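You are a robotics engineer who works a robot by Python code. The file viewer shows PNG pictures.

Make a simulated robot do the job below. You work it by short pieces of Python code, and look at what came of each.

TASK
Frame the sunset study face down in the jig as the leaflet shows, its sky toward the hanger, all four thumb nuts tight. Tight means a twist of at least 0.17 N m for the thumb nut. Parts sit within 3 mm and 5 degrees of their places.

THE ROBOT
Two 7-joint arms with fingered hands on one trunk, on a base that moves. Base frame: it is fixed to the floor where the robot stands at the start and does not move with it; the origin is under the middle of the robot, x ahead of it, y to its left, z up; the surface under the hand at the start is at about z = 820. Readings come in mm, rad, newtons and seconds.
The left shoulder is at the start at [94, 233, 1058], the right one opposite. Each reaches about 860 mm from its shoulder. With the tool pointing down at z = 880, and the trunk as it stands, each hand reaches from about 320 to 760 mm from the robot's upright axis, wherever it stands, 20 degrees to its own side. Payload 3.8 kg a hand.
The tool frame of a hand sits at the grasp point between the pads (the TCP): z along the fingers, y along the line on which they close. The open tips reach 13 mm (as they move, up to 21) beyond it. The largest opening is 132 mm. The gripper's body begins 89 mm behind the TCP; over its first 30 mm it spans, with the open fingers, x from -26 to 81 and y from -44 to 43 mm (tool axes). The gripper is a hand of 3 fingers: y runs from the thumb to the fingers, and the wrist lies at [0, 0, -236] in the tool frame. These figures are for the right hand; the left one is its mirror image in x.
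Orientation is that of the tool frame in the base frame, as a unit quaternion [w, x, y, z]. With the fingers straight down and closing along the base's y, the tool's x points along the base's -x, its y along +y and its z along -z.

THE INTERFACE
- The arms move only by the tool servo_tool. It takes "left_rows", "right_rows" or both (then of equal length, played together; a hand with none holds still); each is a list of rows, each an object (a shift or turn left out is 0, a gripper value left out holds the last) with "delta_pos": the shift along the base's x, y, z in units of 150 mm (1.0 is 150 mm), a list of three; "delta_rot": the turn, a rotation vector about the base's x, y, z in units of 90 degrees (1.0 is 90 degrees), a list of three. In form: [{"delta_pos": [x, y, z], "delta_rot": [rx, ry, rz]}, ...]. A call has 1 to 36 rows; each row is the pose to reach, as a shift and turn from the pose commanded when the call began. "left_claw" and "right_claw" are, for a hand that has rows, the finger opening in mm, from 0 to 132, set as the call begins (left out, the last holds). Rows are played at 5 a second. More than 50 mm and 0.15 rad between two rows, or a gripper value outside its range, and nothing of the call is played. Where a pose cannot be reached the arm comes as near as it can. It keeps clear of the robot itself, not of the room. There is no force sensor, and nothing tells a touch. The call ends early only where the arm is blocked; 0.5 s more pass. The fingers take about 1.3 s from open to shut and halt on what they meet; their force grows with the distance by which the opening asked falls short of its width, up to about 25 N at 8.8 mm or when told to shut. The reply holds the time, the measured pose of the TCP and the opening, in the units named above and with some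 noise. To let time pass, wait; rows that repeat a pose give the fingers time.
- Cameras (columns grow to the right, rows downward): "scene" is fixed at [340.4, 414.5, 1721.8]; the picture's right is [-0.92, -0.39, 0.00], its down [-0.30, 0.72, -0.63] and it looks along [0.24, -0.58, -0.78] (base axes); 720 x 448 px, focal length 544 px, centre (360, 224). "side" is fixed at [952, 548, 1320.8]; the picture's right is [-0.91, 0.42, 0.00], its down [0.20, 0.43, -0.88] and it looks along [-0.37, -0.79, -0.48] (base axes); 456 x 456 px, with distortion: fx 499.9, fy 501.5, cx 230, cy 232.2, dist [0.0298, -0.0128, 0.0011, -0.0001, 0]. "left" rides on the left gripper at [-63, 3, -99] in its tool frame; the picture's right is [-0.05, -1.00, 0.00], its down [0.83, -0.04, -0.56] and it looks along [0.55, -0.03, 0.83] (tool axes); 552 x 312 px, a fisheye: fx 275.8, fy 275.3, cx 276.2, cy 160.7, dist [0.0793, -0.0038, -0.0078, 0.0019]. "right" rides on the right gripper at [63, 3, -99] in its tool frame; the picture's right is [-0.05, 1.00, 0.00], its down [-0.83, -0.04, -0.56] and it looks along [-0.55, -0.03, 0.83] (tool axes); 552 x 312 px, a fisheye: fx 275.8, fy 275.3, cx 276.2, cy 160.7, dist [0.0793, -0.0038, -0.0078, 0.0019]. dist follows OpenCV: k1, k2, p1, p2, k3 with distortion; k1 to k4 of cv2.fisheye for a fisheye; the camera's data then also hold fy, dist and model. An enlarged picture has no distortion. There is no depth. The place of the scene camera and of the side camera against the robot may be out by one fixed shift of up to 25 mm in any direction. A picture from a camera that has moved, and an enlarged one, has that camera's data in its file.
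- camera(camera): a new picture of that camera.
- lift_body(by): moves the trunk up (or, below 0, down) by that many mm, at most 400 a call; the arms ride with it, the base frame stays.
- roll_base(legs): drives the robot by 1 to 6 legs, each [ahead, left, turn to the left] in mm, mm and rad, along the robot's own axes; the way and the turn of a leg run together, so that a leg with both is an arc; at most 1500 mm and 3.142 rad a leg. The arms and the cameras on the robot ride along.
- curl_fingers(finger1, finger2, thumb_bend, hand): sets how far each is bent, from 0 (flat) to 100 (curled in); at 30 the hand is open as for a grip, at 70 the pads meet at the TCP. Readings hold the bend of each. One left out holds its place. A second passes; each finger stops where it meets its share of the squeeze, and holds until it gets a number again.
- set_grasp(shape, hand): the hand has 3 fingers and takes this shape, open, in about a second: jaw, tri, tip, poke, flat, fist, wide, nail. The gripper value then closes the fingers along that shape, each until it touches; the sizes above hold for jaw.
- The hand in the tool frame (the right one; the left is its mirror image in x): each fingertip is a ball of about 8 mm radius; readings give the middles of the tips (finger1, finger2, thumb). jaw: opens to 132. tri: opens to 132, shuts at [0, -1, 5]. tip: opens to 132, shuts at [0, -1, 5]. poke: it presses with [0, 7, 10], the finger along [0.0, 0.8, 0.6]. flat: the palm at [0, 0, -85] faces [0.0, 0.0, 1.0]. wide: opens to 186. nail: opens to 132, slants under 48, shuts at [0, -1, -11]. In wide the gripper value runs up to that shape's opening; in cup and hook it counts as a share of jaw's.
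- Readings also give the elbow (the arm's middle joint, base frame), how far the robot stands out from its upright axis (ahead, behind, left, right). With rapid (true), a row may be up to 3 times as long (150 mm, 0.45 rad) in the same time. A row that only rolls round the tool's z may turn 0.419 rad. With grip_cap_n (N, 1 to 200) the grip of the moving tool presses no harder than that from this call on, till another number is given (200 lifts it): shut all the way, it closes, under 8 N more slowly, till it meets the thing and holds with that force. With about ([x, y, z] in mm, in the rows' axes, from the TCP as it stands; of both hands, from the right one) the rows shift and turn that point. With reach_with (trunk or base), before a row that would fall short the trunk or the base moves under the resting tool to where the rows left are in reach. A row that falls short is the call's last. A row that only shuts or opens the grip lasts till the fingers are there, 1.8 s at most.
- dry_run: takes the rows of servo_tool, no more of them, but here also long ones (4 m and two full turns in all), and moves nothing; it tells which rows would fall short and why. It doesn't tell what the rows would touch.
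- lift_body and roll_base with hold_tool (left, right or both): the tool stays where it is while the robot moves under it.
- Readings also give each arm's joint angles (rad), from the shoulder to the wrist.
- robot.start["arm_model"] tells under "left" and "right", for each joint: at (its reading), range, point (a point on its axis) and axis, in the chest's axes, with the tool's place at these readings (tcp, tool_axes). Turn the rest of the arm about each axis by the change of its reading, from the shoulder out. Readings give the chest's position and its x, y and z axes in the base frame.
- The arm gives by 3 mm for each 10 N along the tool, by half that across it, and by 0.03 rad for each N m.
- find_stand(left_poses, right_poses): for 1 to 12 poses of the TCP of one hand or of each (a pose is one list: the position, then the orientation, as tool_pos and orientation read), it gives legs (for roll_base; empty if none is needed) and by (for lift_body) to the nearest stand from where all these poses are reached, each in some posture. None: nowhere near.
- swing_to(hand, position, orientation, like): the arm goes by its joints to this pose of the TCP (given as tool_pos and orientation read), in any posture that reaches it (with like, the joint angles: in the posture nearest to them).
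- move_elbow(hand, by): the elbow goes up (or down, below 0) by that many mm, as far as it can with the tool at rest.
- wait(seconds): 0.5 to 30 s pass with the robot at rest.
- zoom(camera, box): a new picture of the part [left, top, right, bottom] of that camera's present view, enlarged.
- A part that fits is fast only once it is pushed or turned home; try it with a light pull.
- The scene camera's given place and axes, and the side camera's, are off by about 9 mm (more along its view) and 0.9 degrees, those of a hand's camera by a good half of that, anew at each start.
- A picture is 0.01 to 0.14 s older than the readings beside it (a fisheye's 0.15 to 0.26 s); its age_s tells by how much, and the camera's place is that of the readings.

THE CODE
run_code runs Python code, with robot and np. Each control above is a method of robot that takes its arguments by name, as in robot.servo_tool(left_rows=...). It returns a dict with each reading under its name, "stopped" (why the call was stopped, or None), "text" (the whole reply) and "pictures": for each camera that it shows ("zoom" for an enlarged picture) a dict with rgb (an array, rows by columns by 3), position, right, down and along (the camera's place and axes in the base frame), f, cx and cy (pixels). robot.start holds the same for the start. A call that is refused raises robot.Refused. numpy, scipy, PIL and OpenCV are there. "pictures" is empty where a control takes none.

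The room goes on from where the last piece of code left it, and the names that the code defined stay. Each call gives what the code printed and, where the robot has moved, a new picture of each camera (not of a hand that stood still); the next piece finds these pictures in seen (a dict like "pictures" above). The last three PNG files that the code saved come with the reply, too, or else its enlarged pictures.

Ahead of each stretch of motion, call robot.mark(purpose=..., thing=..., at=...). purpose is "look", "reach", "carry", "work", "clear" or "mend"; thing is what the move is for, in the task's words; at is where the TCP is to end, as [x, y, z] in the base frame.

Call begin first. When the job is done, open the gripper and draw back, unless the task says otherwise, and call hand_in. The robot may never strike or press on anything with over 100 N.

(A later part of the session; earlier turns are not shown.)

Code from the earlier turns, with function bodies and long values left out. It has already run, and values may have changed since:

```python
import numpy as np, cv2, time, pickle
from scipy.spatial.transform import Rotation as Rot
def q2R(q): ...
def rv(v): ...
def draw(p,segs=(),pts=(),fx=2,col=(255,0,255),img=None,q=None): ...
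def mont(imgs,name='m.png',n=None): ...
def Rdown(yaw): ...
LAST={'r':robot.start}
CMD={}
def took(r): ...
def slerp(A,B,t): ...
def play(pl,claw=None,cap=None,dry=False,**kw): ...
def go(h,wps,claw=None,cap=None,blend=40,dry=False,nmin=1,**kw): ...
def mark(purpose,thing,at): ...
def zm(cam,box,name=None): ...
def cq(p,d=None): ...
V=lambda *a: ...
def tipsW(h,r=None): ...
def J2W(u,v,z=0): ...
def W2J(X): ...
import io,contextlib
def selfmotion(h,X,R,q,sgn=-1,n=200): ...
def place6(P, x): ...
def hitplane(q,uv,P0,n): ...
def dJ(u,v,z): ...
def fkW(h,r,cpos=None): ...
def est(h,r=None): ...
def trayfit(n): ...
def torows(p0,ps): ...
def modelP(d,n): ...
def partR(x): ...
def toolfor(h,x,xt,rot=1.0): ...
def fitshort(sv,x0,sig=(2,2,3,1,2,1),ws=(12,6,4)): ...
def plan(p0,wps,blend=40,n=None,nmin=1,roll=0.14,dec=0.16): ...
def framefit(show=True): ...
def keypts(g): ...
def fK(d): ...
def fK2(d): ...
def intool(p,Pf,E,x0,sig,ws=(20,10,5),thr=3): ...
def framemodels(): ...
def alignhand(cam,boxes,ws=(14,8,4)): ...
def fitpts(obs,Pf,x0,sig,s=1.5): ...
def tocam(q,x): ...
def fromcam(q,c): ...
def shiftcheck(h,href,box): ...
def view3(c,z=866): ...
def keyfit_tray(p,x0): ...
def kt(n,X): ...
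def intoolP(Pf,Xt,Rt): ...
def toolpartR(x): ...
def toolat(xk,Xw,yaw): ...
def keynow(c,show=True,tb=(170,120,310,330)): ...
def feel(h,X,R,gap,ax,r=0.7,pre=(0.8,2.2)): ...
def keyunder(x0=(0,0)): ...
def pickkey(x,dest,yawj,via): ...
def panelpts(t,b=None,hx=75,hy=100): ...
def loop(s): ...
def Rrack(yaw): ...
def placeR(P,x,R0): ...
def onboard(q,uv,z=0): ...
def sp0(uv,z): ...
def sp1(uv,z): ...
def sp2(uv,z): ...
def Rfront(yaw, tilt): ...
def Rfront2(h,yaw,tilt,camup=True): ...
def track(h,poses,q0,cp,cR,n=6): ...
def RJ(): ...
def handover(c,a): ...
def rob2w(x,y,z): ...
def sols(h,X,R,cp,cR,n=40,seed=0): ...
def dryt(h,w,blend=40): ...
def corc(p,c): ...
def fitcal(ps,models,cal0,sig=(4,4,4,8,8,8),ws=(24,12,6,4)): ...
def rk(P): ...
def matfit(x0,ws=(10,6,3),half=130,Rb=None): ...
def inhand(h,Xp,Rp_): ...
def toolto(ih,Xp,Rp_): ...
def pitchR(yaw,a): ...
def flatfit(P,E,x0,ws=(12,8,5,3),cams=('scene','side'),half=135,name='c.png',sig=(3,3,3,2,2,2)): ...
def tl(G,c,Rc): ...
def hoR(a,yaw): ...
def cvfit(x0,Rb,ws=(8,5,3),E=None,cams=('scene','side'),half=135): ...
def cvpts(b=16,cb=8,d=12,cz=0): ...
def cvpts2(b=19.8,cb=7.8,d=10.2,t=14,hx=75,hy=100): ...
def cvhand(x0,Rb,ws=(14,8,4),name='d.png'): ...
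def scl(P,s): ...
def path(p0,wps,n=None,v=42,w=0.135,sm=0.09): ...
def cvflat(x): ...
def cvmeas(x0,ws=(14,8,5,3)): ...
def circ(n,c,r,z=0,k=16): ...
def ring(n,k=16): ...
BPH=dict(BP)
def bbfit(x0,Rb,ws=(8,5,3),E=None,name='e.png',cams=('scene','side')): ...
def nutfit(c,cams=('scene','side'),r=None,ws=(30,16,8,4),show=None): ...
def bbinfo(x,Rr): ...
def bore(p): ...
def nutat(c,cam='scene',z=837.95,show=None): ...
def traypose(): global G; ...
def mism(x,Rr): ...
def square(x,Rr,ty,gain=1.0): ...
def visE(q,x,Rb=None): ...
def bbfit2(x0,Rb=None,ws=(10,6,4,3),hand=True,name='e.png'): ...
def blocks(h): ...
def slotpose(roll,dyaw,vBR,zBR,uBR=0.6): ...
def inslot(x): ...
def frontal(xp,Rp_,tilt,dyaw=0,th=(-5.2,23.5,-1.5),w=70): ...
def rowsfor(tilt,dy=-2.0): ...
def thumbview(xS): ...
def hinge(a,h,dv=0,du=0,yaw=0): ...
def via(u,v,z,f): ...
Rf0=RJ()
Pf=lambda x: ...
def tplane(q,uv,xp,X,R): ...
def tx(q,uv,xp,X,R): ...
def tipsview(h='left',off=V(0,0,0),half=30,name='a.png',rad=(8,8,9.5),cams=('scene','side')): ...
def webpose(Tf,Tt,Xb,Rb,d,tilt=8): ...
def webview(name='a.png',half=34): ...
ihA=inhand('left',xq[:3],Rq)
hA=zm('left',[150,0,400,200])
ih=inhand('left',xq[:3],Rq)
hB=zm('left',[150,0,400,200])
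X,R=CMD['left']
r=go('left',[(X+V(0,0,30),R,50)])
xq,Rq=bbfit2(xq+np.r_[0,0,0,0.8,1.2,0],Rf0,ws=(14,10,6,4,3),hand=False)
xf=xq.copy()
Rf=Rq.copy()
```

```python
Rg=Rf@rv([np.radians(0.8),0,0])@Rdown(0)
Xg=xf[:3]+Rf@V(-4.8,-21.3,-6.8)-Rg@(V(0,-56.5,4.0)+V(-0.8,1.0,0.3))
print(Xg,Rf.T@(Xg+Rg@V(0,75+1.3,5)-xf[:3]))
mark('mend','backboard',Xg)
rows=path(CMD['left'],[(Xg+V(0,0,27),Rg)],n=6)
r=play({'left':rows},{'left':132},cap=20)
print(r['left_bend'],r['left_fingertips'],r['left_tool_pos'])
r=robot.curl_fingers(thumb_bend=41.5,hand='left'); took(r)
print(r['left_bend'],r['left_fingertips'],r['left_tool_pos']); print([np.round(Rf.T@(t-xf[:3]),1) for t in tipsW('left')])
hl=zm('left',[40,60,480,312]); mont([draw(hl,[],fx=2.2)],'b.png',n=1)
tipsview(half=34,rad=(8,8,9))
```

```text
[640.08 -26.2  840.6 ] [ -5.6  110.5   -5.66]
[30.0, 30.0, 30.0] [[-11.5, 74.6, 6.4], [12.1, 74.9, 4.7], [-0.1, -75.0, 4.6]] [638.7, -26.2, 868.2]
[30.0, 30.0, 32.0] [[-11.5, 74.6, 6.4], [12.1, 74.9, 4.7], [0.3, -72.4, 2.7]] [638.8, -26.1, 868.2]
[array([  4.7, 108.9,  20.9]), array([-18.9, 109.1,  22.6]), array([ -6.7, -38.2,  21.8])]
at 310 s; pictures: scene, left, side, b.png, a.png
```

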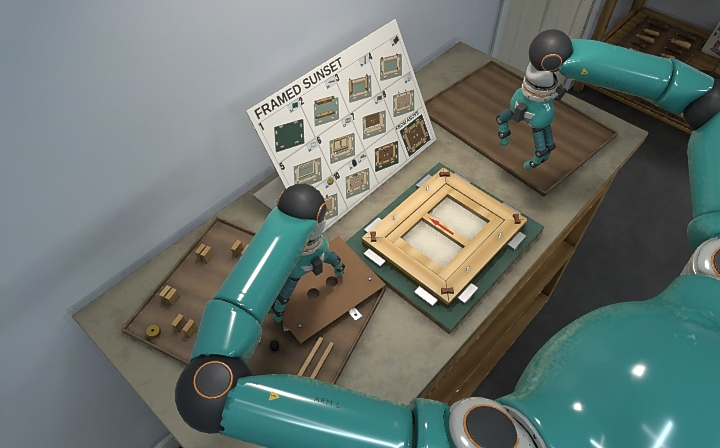

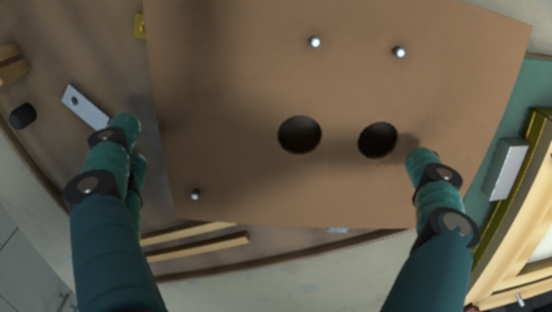

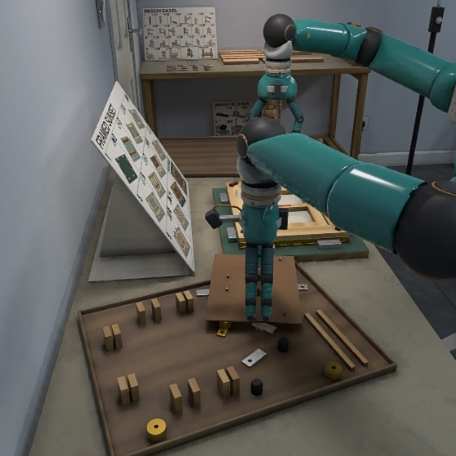

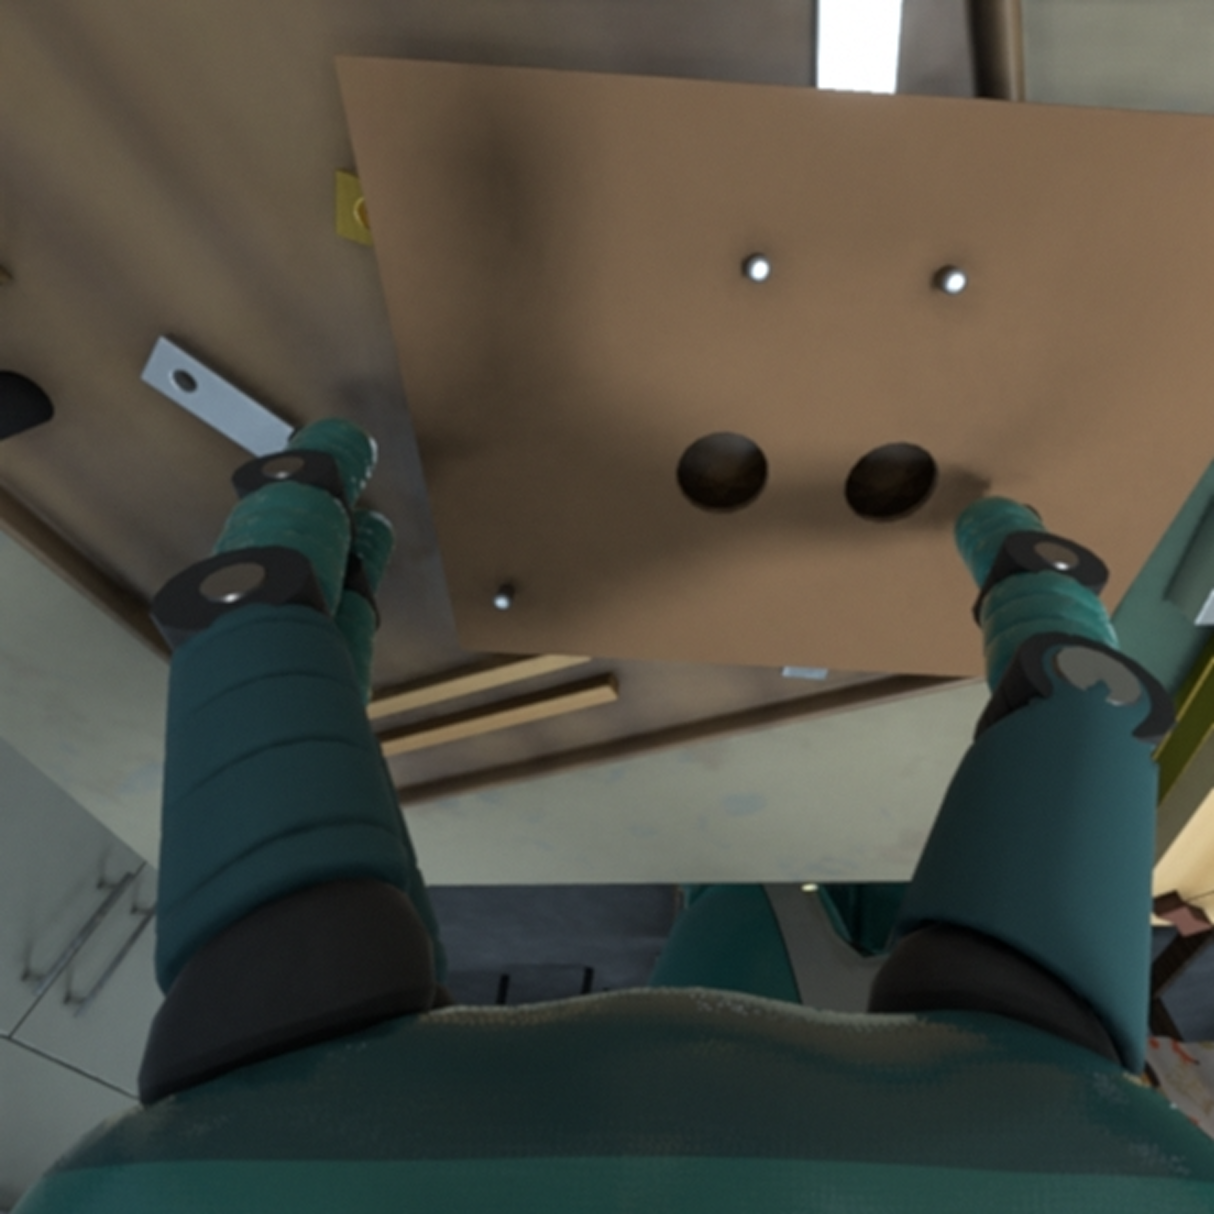

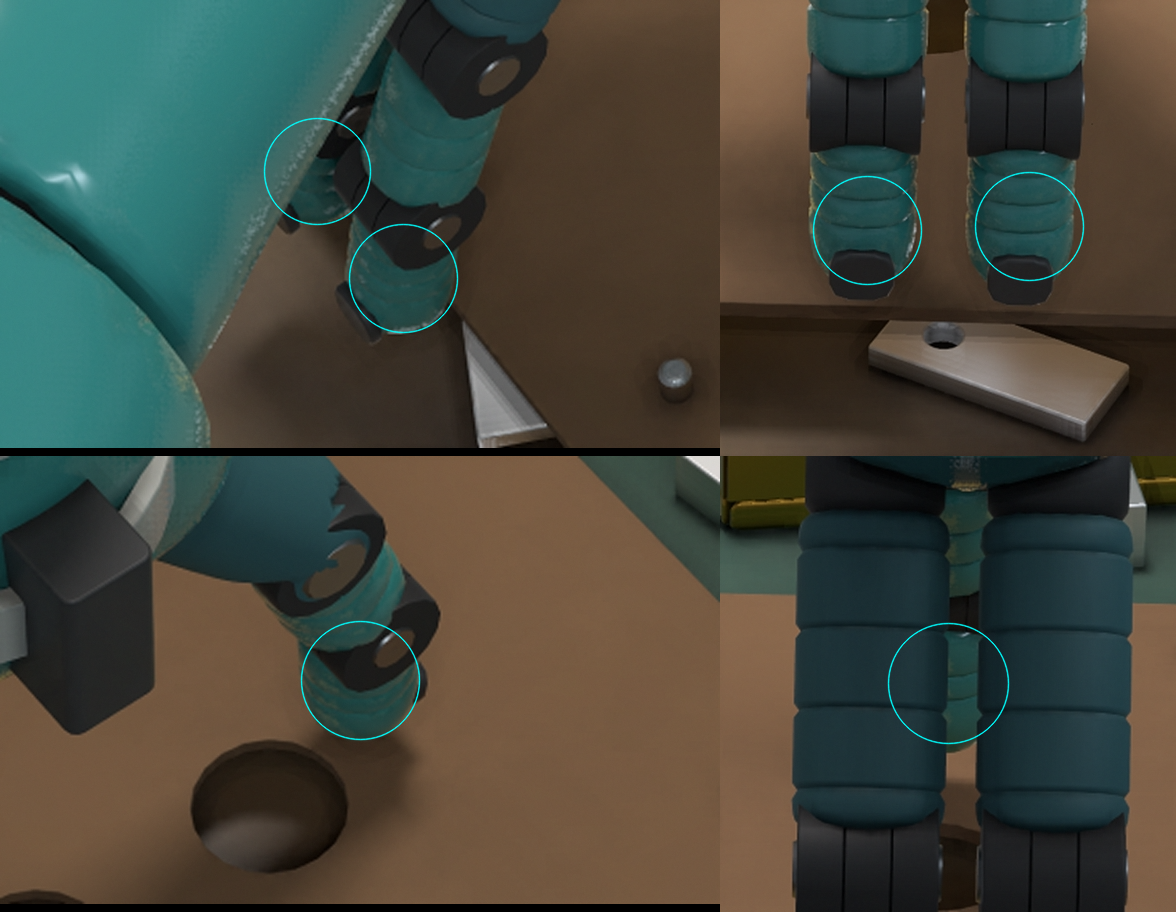

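```python
X,R=np.array(LAST['r']['left_tool_pos']),q2R(LAST['r']['left_orientation']); qh=cq(hl)
for nm,uv,xp in [('f pip',(232,580),-23),('f dip',(282,467),-22),('f tip',(337,452),-12),('t mcp',(1098,675),-13),('t ip',(1056,556),-11.5),('t tip',(995,535),0)]:
    print(nm,tx(qh,np.array(uv)/2.2,xp,X,R))
X,R=CMD['left']
r=play({'left':[(X+Rf@V(0.6,0,-3),R),(X+Rf@V(0.8,0,-6),R),(X+Rf@V(0.8,0,-8),R)]})
print(r['left_bend'],r['left_fingertips'],r['left_tool_pos']); print([np.round(Rf.T@(t-xf[:3]),1) for t in tipsW('left')])
```

```text
f pip [-23.    57.9  -51.38]
f dip [-22.    69.08 -21.11]
f tip [-12.    74.62   3.72]
t mcp [-13.   -57.16 -52.19]
t ip [-11.5  -69.31 -21.8 ]
t tip [  0.   -73.45   1.72]
[30.0, 30.0, 38.0] [[-11.5, 74.6, 6.4], [12.1, 74.9, 4.7], [0.5, -54.6, 4.3]] [639.8, -26.5, 860.8]
[array([  5.8, 108.8,  13.5]), array([-17.8, 109.1,  15.2]), array([ -5.9, -20.4,  13.1])]
at 311 s; pictures: scene, left, side
```

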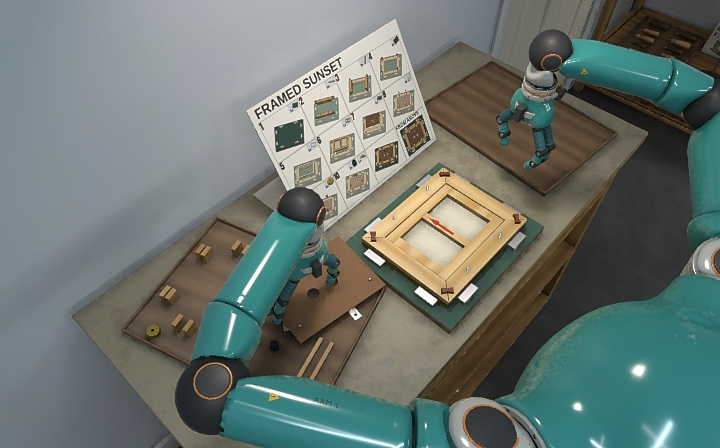

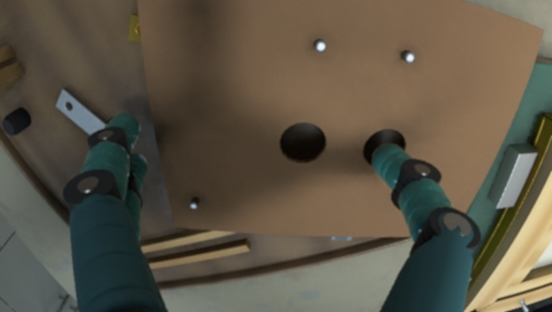

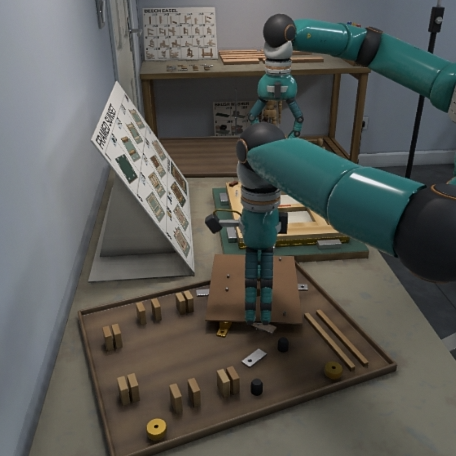

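```python
r=robot.curl_fingers(finger1=32.6,finger2=32.6,thumb_bend=39.3,hand='left'); took(r)
print(r['left_bend'],r['left_fingertips'],r['left_tool_pos']); print([np.round(Rf.T@(t-xf[:3]),1) for t in tipsW('left')])
hl=zm('left',[40,60,480,312]); mont([draw(hl,[],fx=2.2)],'b.png',n=1)
```

```text
[32.0, 32.0, 37.0] [[-11.8, 70.7, 5.1], [11.8, 69.9, 5.4], [0.4, -59.4, 4.3]] [639.8, -26.5, 860.8]
[array([  6.1, 104.9,  14.7]), array([-17.5, 104.1,  14.4]), array([ -5.8, -25.2,  13. ])]
at 312 s; pictures: scene, side, b.png
```

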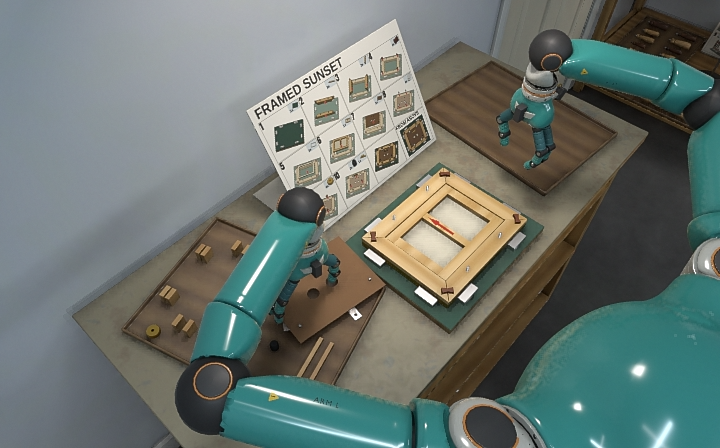

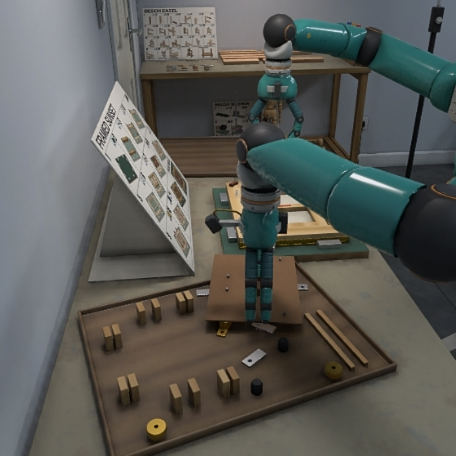

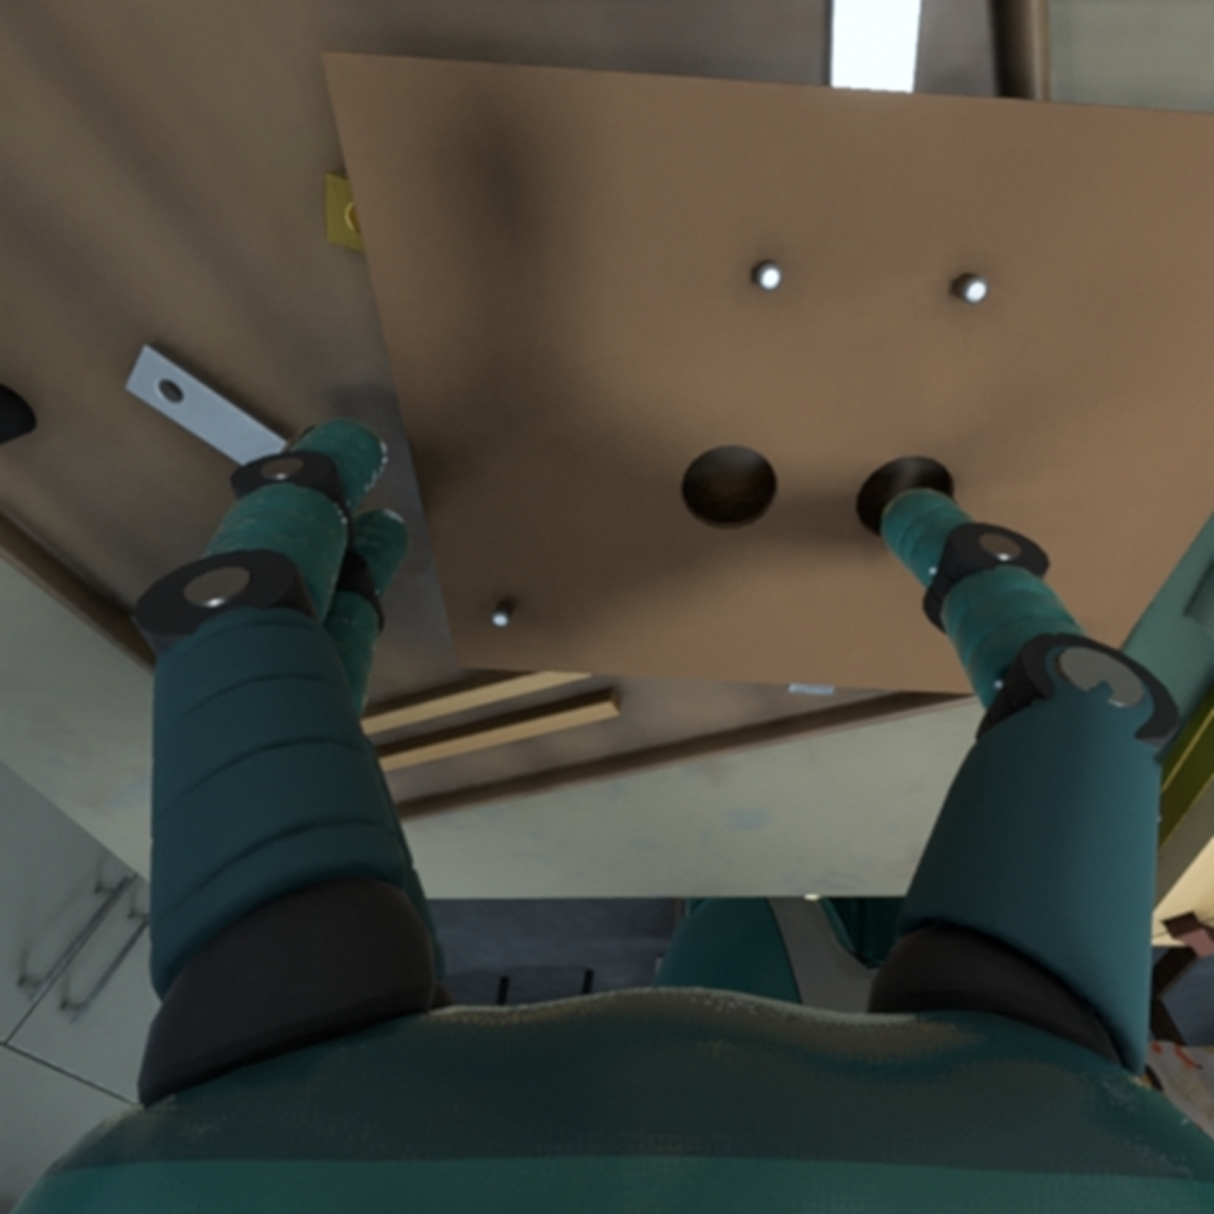

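```python
X,R=np.array(LAST['r']['left_tool_pos']),q2R(LAST['r']['left_orientation']); qh=cq(hl)
for nm,uv,xp in [('f pip',(217,586),-23),('f dip',(281,467),-22),('f tip',(348,453),-12),('t mcp',(1100,676),-13),('t ip',(1000,546),-11.5),('t tip',(921,526),0)]:
    print(nm,tx(qh,np.array(uv)/2.2,xp,X,R))
X,R=CMD['left']; d=Rf@V(0.3,3.4,0)
r=play({'left':[(X+0.6*d+V(0,0,-1),R),(X+d+V(0,0,-3),R),(X+d+V(0,0,-8),R),(X+d+V(0,0,-14),R),(X+d+V(0,0,-18.5),R),(X+d+V(0,0,-19.8),R)]})
print(r['left_bend'],r['left_fingertips'],r['left_tool_pos'])
xq,Rq=bbfit2(xf,Rf0,ws=(8,6,4,3),hand=False)
tipsview(half=30,rad=(8,8,9))
```

```text
f pip [-23.    58.23 -52.64]
f dip [-22.    68.44 -21.48]
f tip [-12.    71.51   3.1 ]
t mcp [-13.   -56.85 -52.36]
t ip [-11.5 -59.3 -19.7]
t tip [  0.   -56.41   3.67]
[32.0, 32.0, 37.0] [[-11.8, 70.7, 5.1], [11.8, 69.9, 5.4], [0.4, -59.4, 4.3]] [642.3, -22.7, 841.0]
fit [628.95 -58.87 841.77   1.03  -0.51  -8.51] [0.13 0.2  0.24 0.1  0.15 0.09] [6, 5] 0.48
[array([  6.3, 109. ,  -5.2]), array([-17.3, 108.1,  -5.5]), array([ -5.6, -21.1,  -6.9])]
at 314 s; pictures: scene, left, side, e.png, a.png
```

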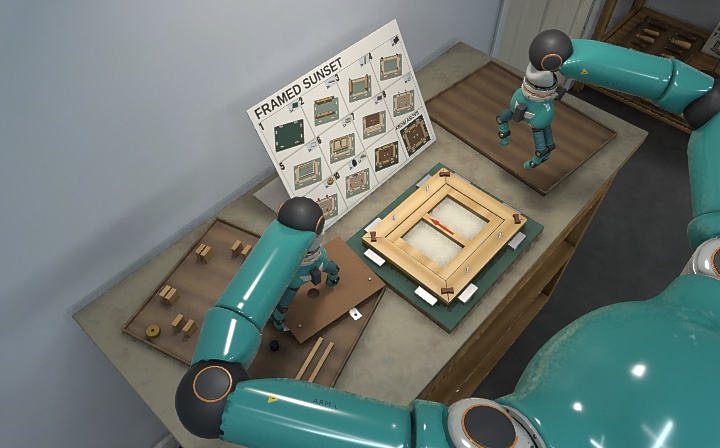

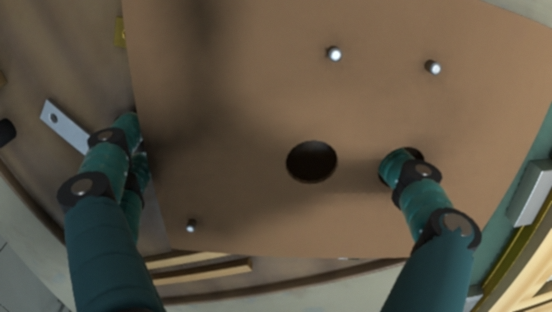

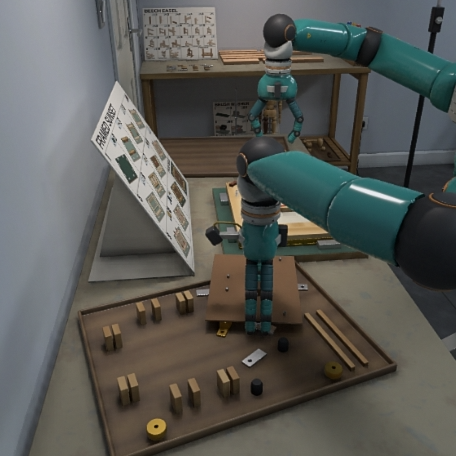

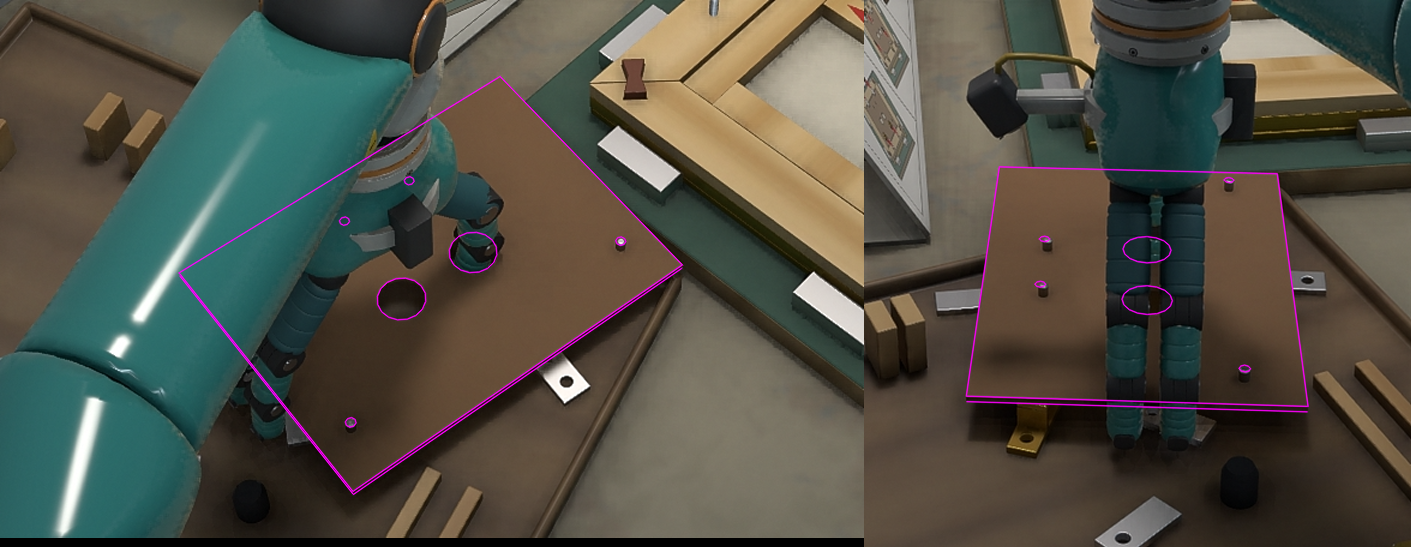

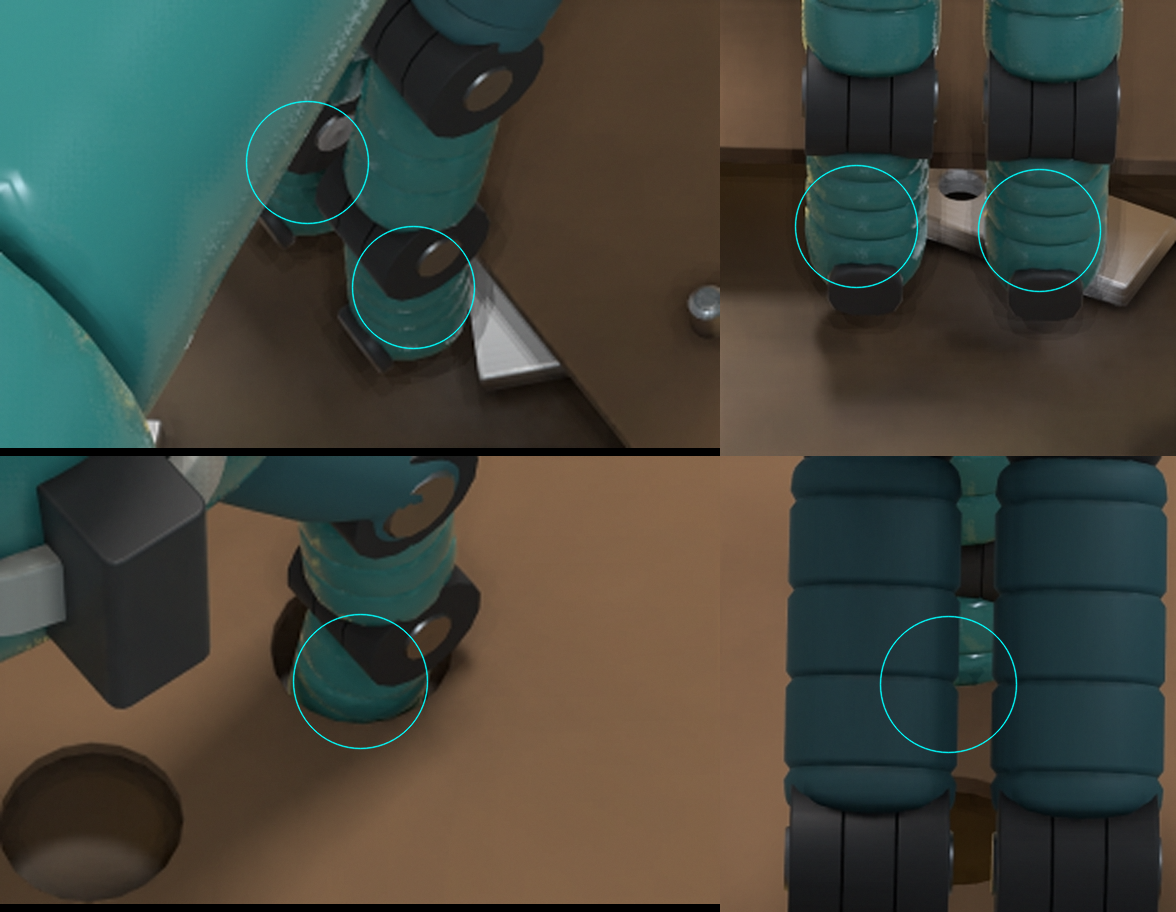

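```python
r=robot.curl_fingers(finger1=41,finger2=41,thumb_bend=44,hand='left'); took(r)
print(r['left_bend'],r['left_fingertips'],r['left_tool_pos'])
xq,Rq=bbfit2(xq+np.r_[0,0,0.5,0,0,0],Rf0,ws=(14,10,6,4,3),hand=False)
hl=zm('left',[40,60,480,312]); mont([draw(hl,[],fx=2.2)],'b.png',n=1)
```

```text
[34.0, 34.0, 41.0] [[-11.6, 67.6, 3.9], [12.0, 68.0, 3.7], [0.8, -53.3, 3.7]] [642.5, -22.5, 840.8]
fit [629.52 -58.05 842.56   1.44   0.46  -8.47] [0.14 0.21 0.24 0.09 0.15 0.1 ] [6, 5] 0.46
[array([  6.2, 105.1,  -5.4]), array([-17.4, 105.4,  -5.6]), array([ -5.9, -15.8,  -7.2])]
at 315 s; pictures: scene, left, side, e.png, b.png
```

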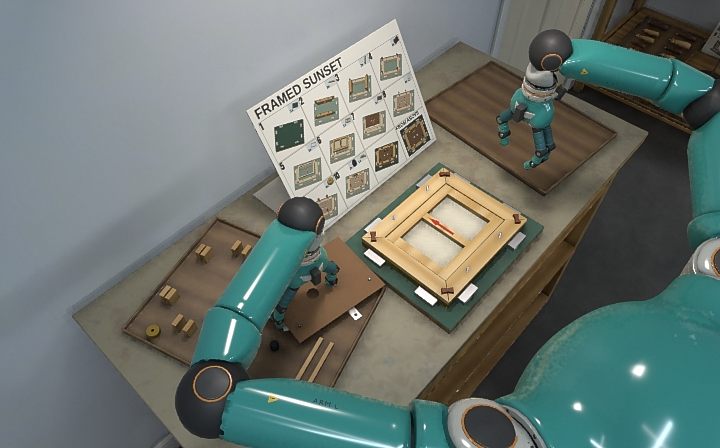

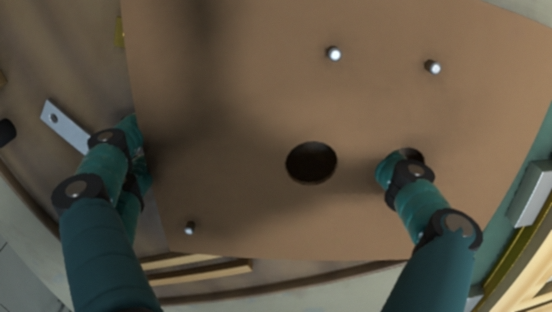

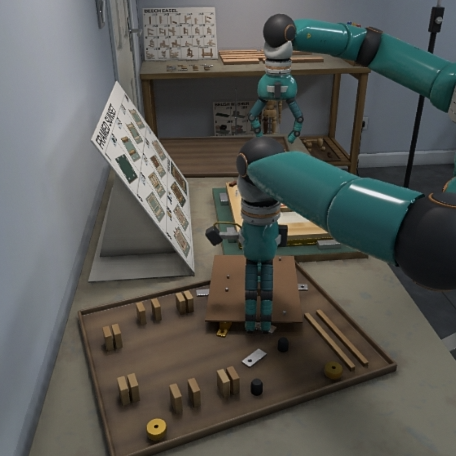

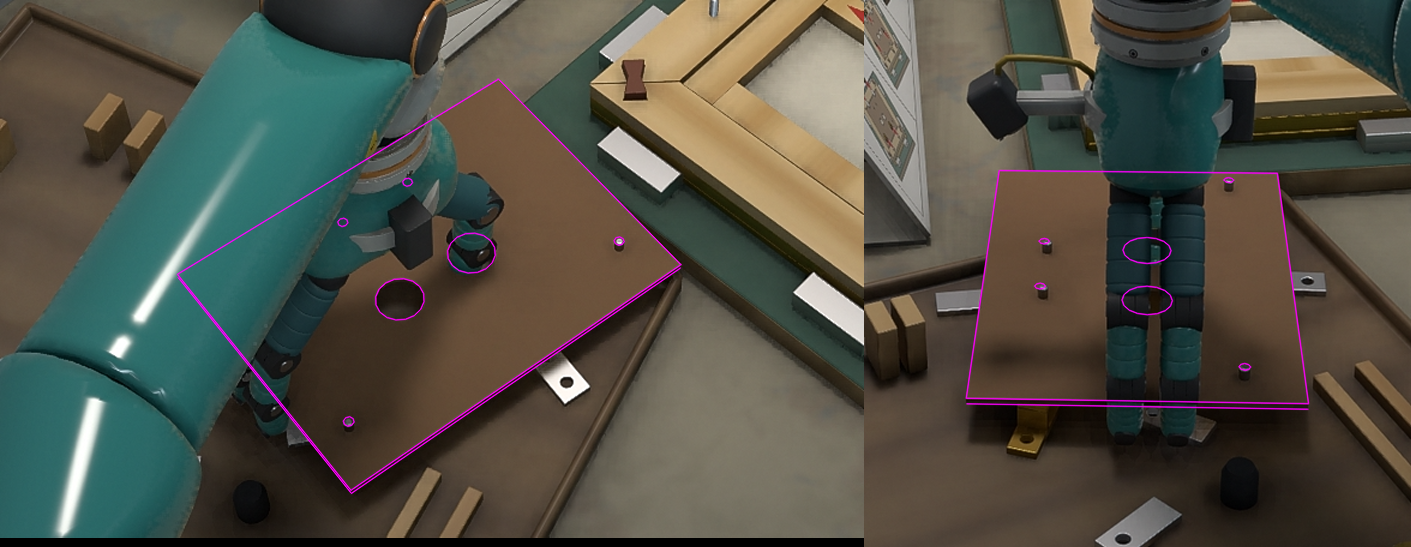

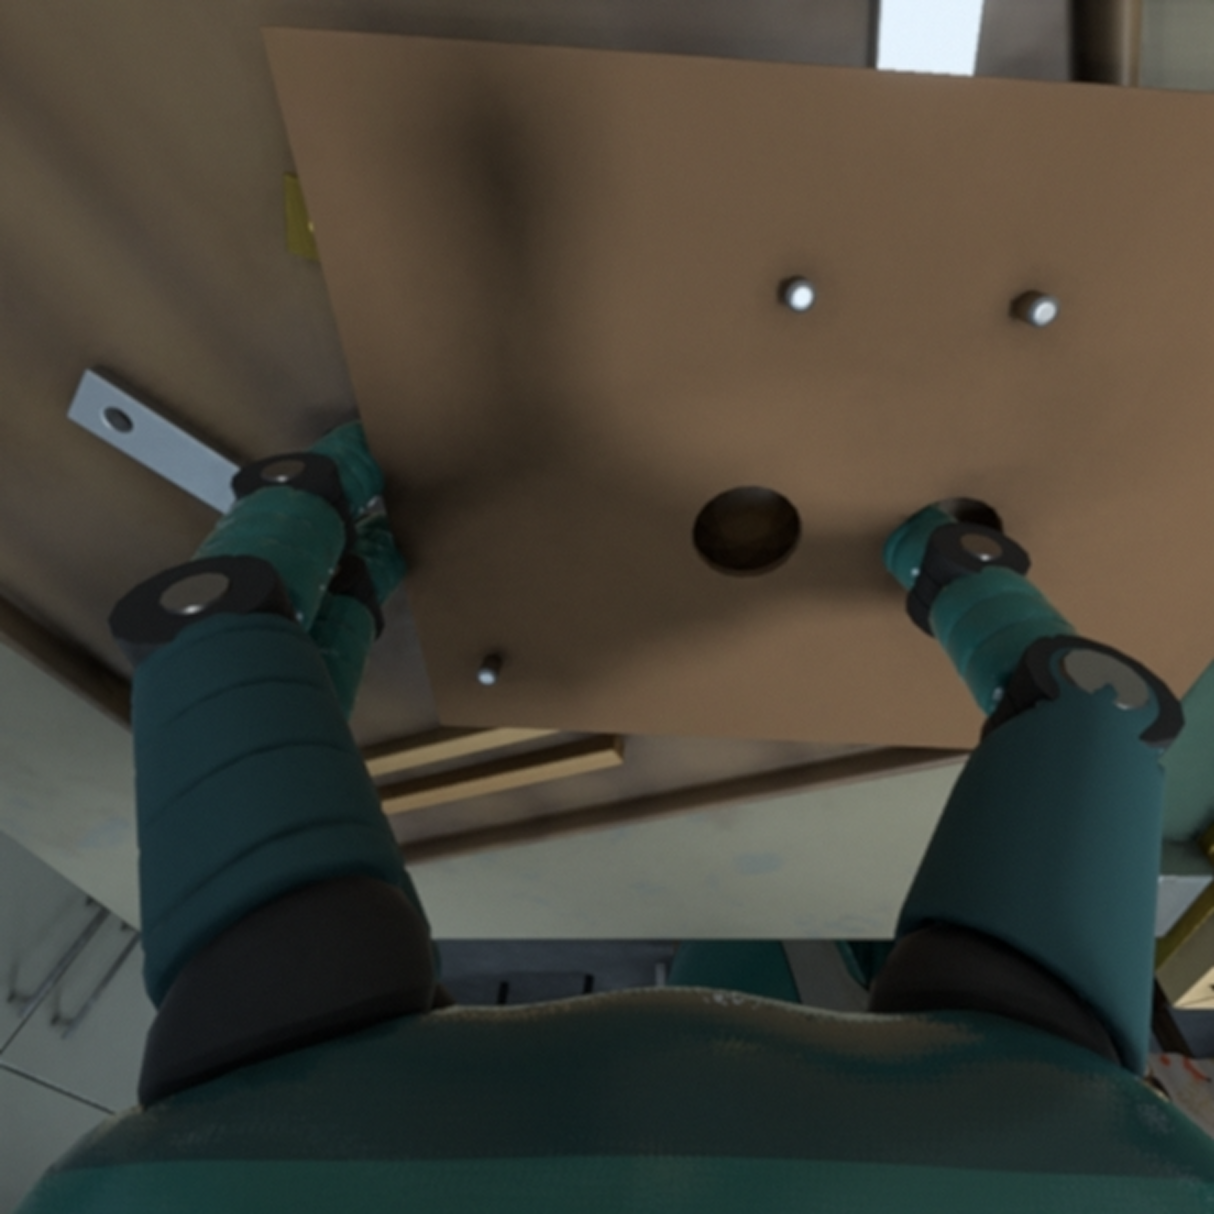

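```python
ihA=inhand('left',xq[:3],Rq); hA=zm('left',[100,0,480,260])
X,R=CMD['left']
mark('carry','backboard',J2W(0,40,875))
r=go('left',[(X+V(0,0,18),R,35)])
print(r['left_bend'],r['left_fingertips'],r['left_tool_pos'])
xq,Rq=bbfit2(xq+np.r_[0,0,17,0,0,0],Rf0,ws=(30,24,18,14,10,6,4,3),hand=False)
ih=inhand('left',xq[:3],Rq); print(ihA[0],ih[0],np.degrees(Rot.from_matrix(ihA[1].T@ih[1]).as_rotvec()))
hB=zm('left',[100,0,480,260]); mont([draw(hA,[],fx=1.4),draw(hB,[],fx=1.4)],'b.png',n=2)
```

```text
[34.0, 34.0, 41.0] [[-11.6, 67.6, 3.9], [12.0, 68.0, 3.7], [-0.6, -53.8, 3.5]] [641.5, -24.2, 859.8]
fit [629.91 -59.06 861.68   1.53   1.08  -8.47] [0.15 0.21 0.25 0.1  0.17 0.1 ] [5, 5] 0.46
[array([  5.4, 103.8,  -5.5]), array([-18.2, 104.2,  -6. ]), array([ -5.3, -17.6,  -7.2])]
[ -5.26 -37.38  -3.19] [ -6.17 -36.11  -3.25] [ 0.04  0.62 -0.01]
at 316 s; pictures: scene, left, side, e.png, b.png
```

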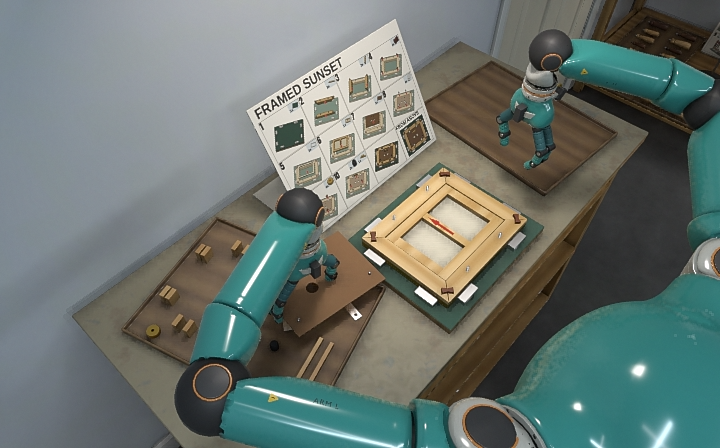

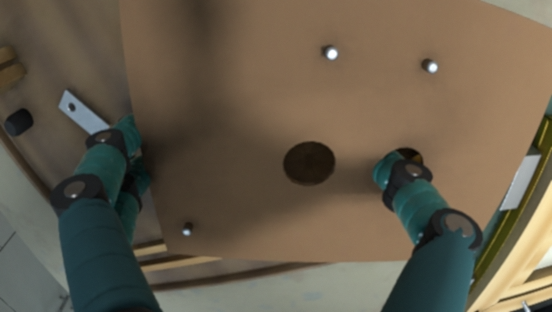

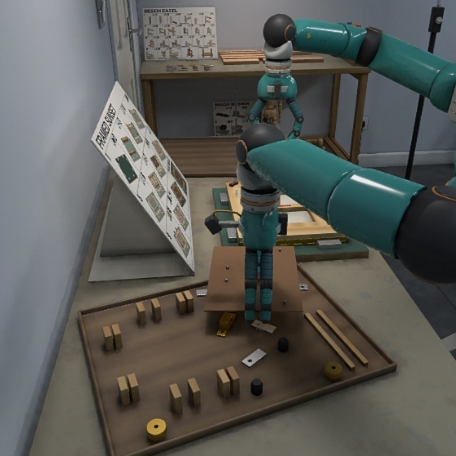

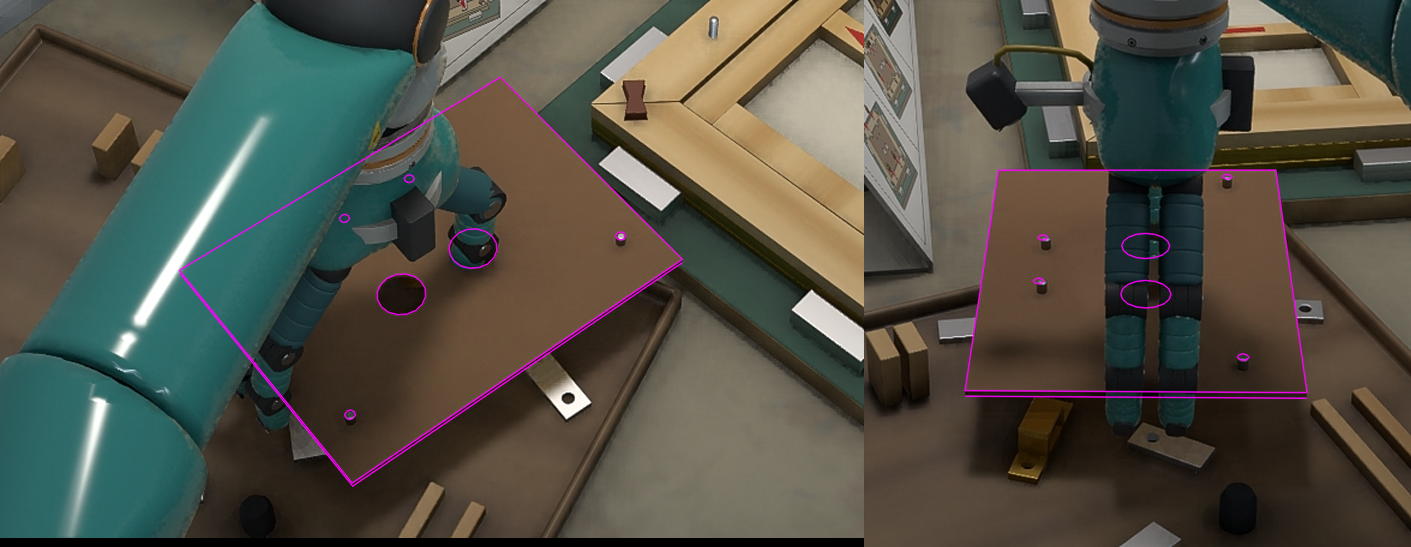

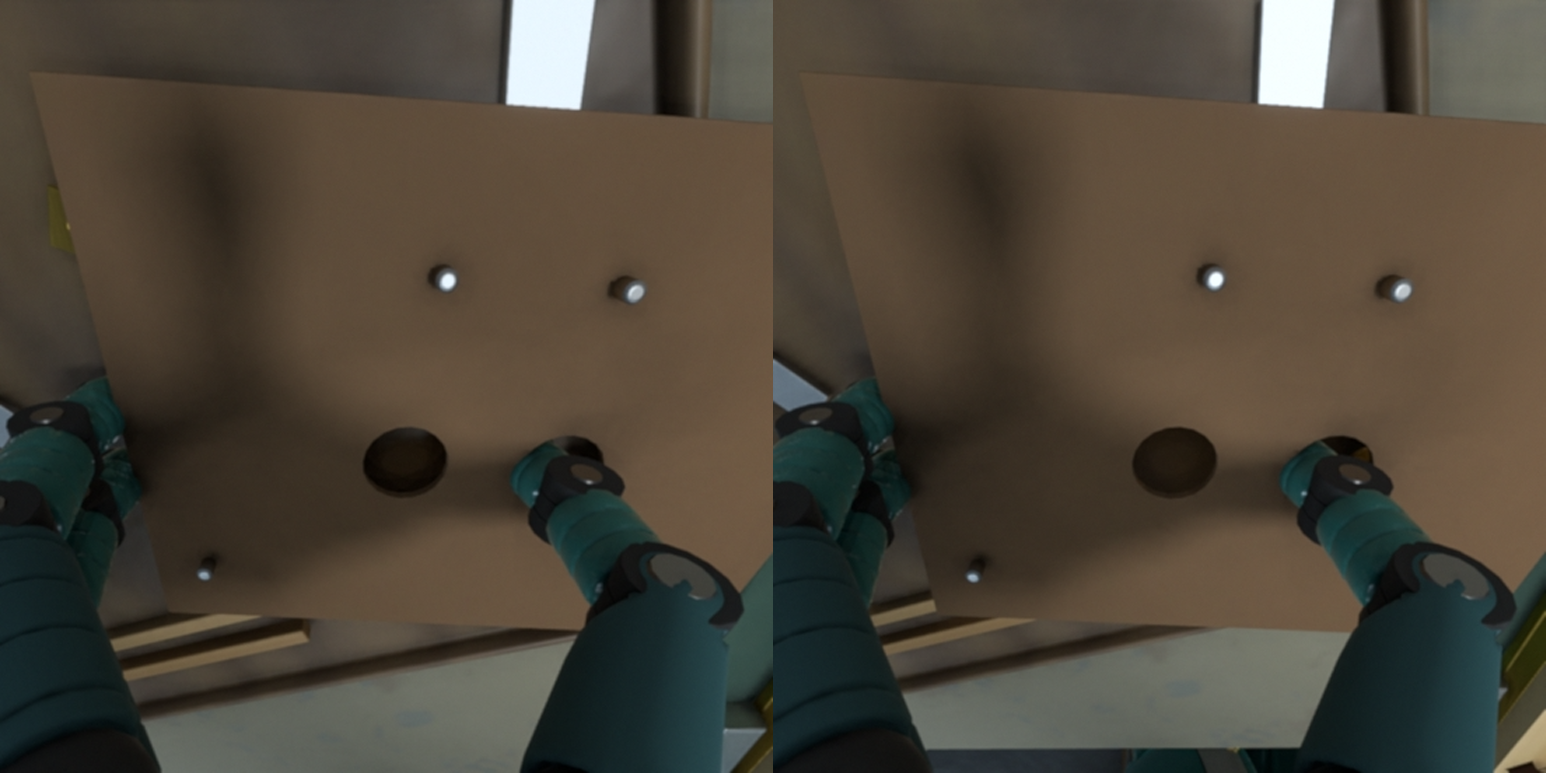

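```python
Xb,Rb_=hinge(4.3,9)
T3=toolto(ih,Xb,Rb_)
X,R=CMD['left']
w=[(X+V(-3,-3,38),slerp(R,T3[1],0.15)),toolto(ih,J2W(5,60,903),Rb_),toolto(ih,Xb+V(0,0,18),Rb_),T3]
rows=path(CMD['left'],w,n=17)
for Xt,Rt in rows[::2]:
    Xp=Xt+Rt@ih[0]; Rp=Rt@ih[1]; print(np.round(W2J(Xp),0),round(min((Xp+Rp@V(a,b,-3))[2] for a in(-75,75) for b in(-100,100))),np.round(W2J(Xt+Rt@V(0,-54,13)),0))
with contextlib.redirect_stdout(io.StringIO()): rr=play({'left':rows},dry=True)
print(rr['text'][:40])
```

```text
[101. 261. 869.] 862 [ 92. 245. 852.]
[ 94. 245. 893.] 886 [ 86. 229. 876.]
[ 77. 210. 899.] 891 [ 69. 193. 882.]
[ 58. 170. 900.] 891 [ 51. 154. 883.]
[ 39. 131. 901.] 892 [ 33. 115. 883.]
[ 20.  92. 902.] 892 [ 14.  75. 884.]
[  6.  51. 902.] 891 [  0.  35. 884.]
[  1.  12. 894.] 883 [ -5.  -4. 876.]
[  0.  -1. 879.] 869 [ -6. -17. 861.]
every row is in reach
left fingertips at
at 316 s; pictures: scene, side
```

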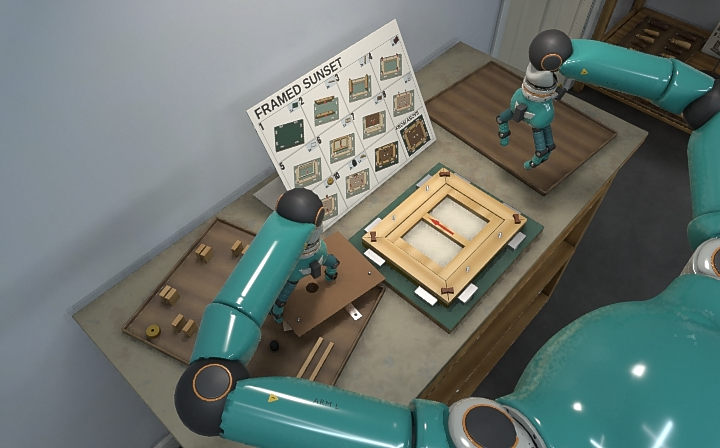

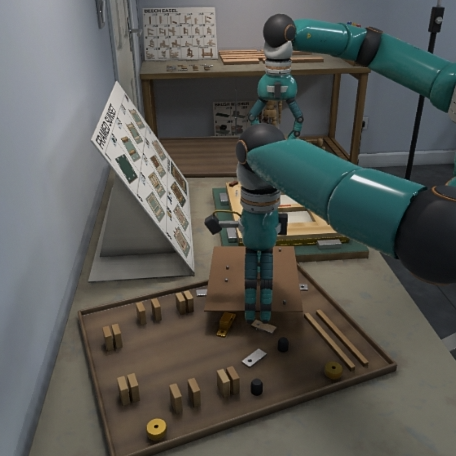

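```python
mark('carry','backboard',T3[0])
r=play({'left':rows})
print(r['left_bend'],r['left_fingertips'],r['left_tool_pos'],r['stopped'])
def overframe(x0,ws=(14,10,6,4,3)):
    x,R_=bbfit2(x0,Rf0,ws=ws,hand=False)
    print('jig',np.round(W2J(x[:3]),2),np.round(x[3:],2),{k:np.round(W2J(v),1).tolist() for k,v in placeR(BPH,x,Rf0).items() if k in('TLb','TRb','BLb','BRb')}); return x,R_
xq,Rq=overframe(np.r_[Xb,4.3,0,0])
```

```text
[34.0, 34.0, 41.0] [[-11.6, 67.6, 3.9], [12.0, 68.0, 3.7], [-0.6, -53.8, 3.5]] [452.4, -235.3, 878.5] None
fit [ 445.41 -272.17  878.6     4.45    0.5     0.1 ] [0.16 0.29 0.2  0.08 0.13 0.1 ] [6, 6] 0.42
[array([  5.8, 104.6,  -5.5]), array([-17.8, 105. ,  -6.2]), array([ -4.8, -16.8,  -7.3])]
jig [ -1.86  -1.67 878.6 ] [4.45 0.5  0.1 ] {'TLb': [73.0, 98.4, 882.7], 'TRb': [73.2, -101.0, 867.2], 'BLb': [-77.0, 98.1, 884.0], 'BRb': [-76.7, -101.3, 868.5]}
at 320 s; pictures: scene, left, side, e.png
```

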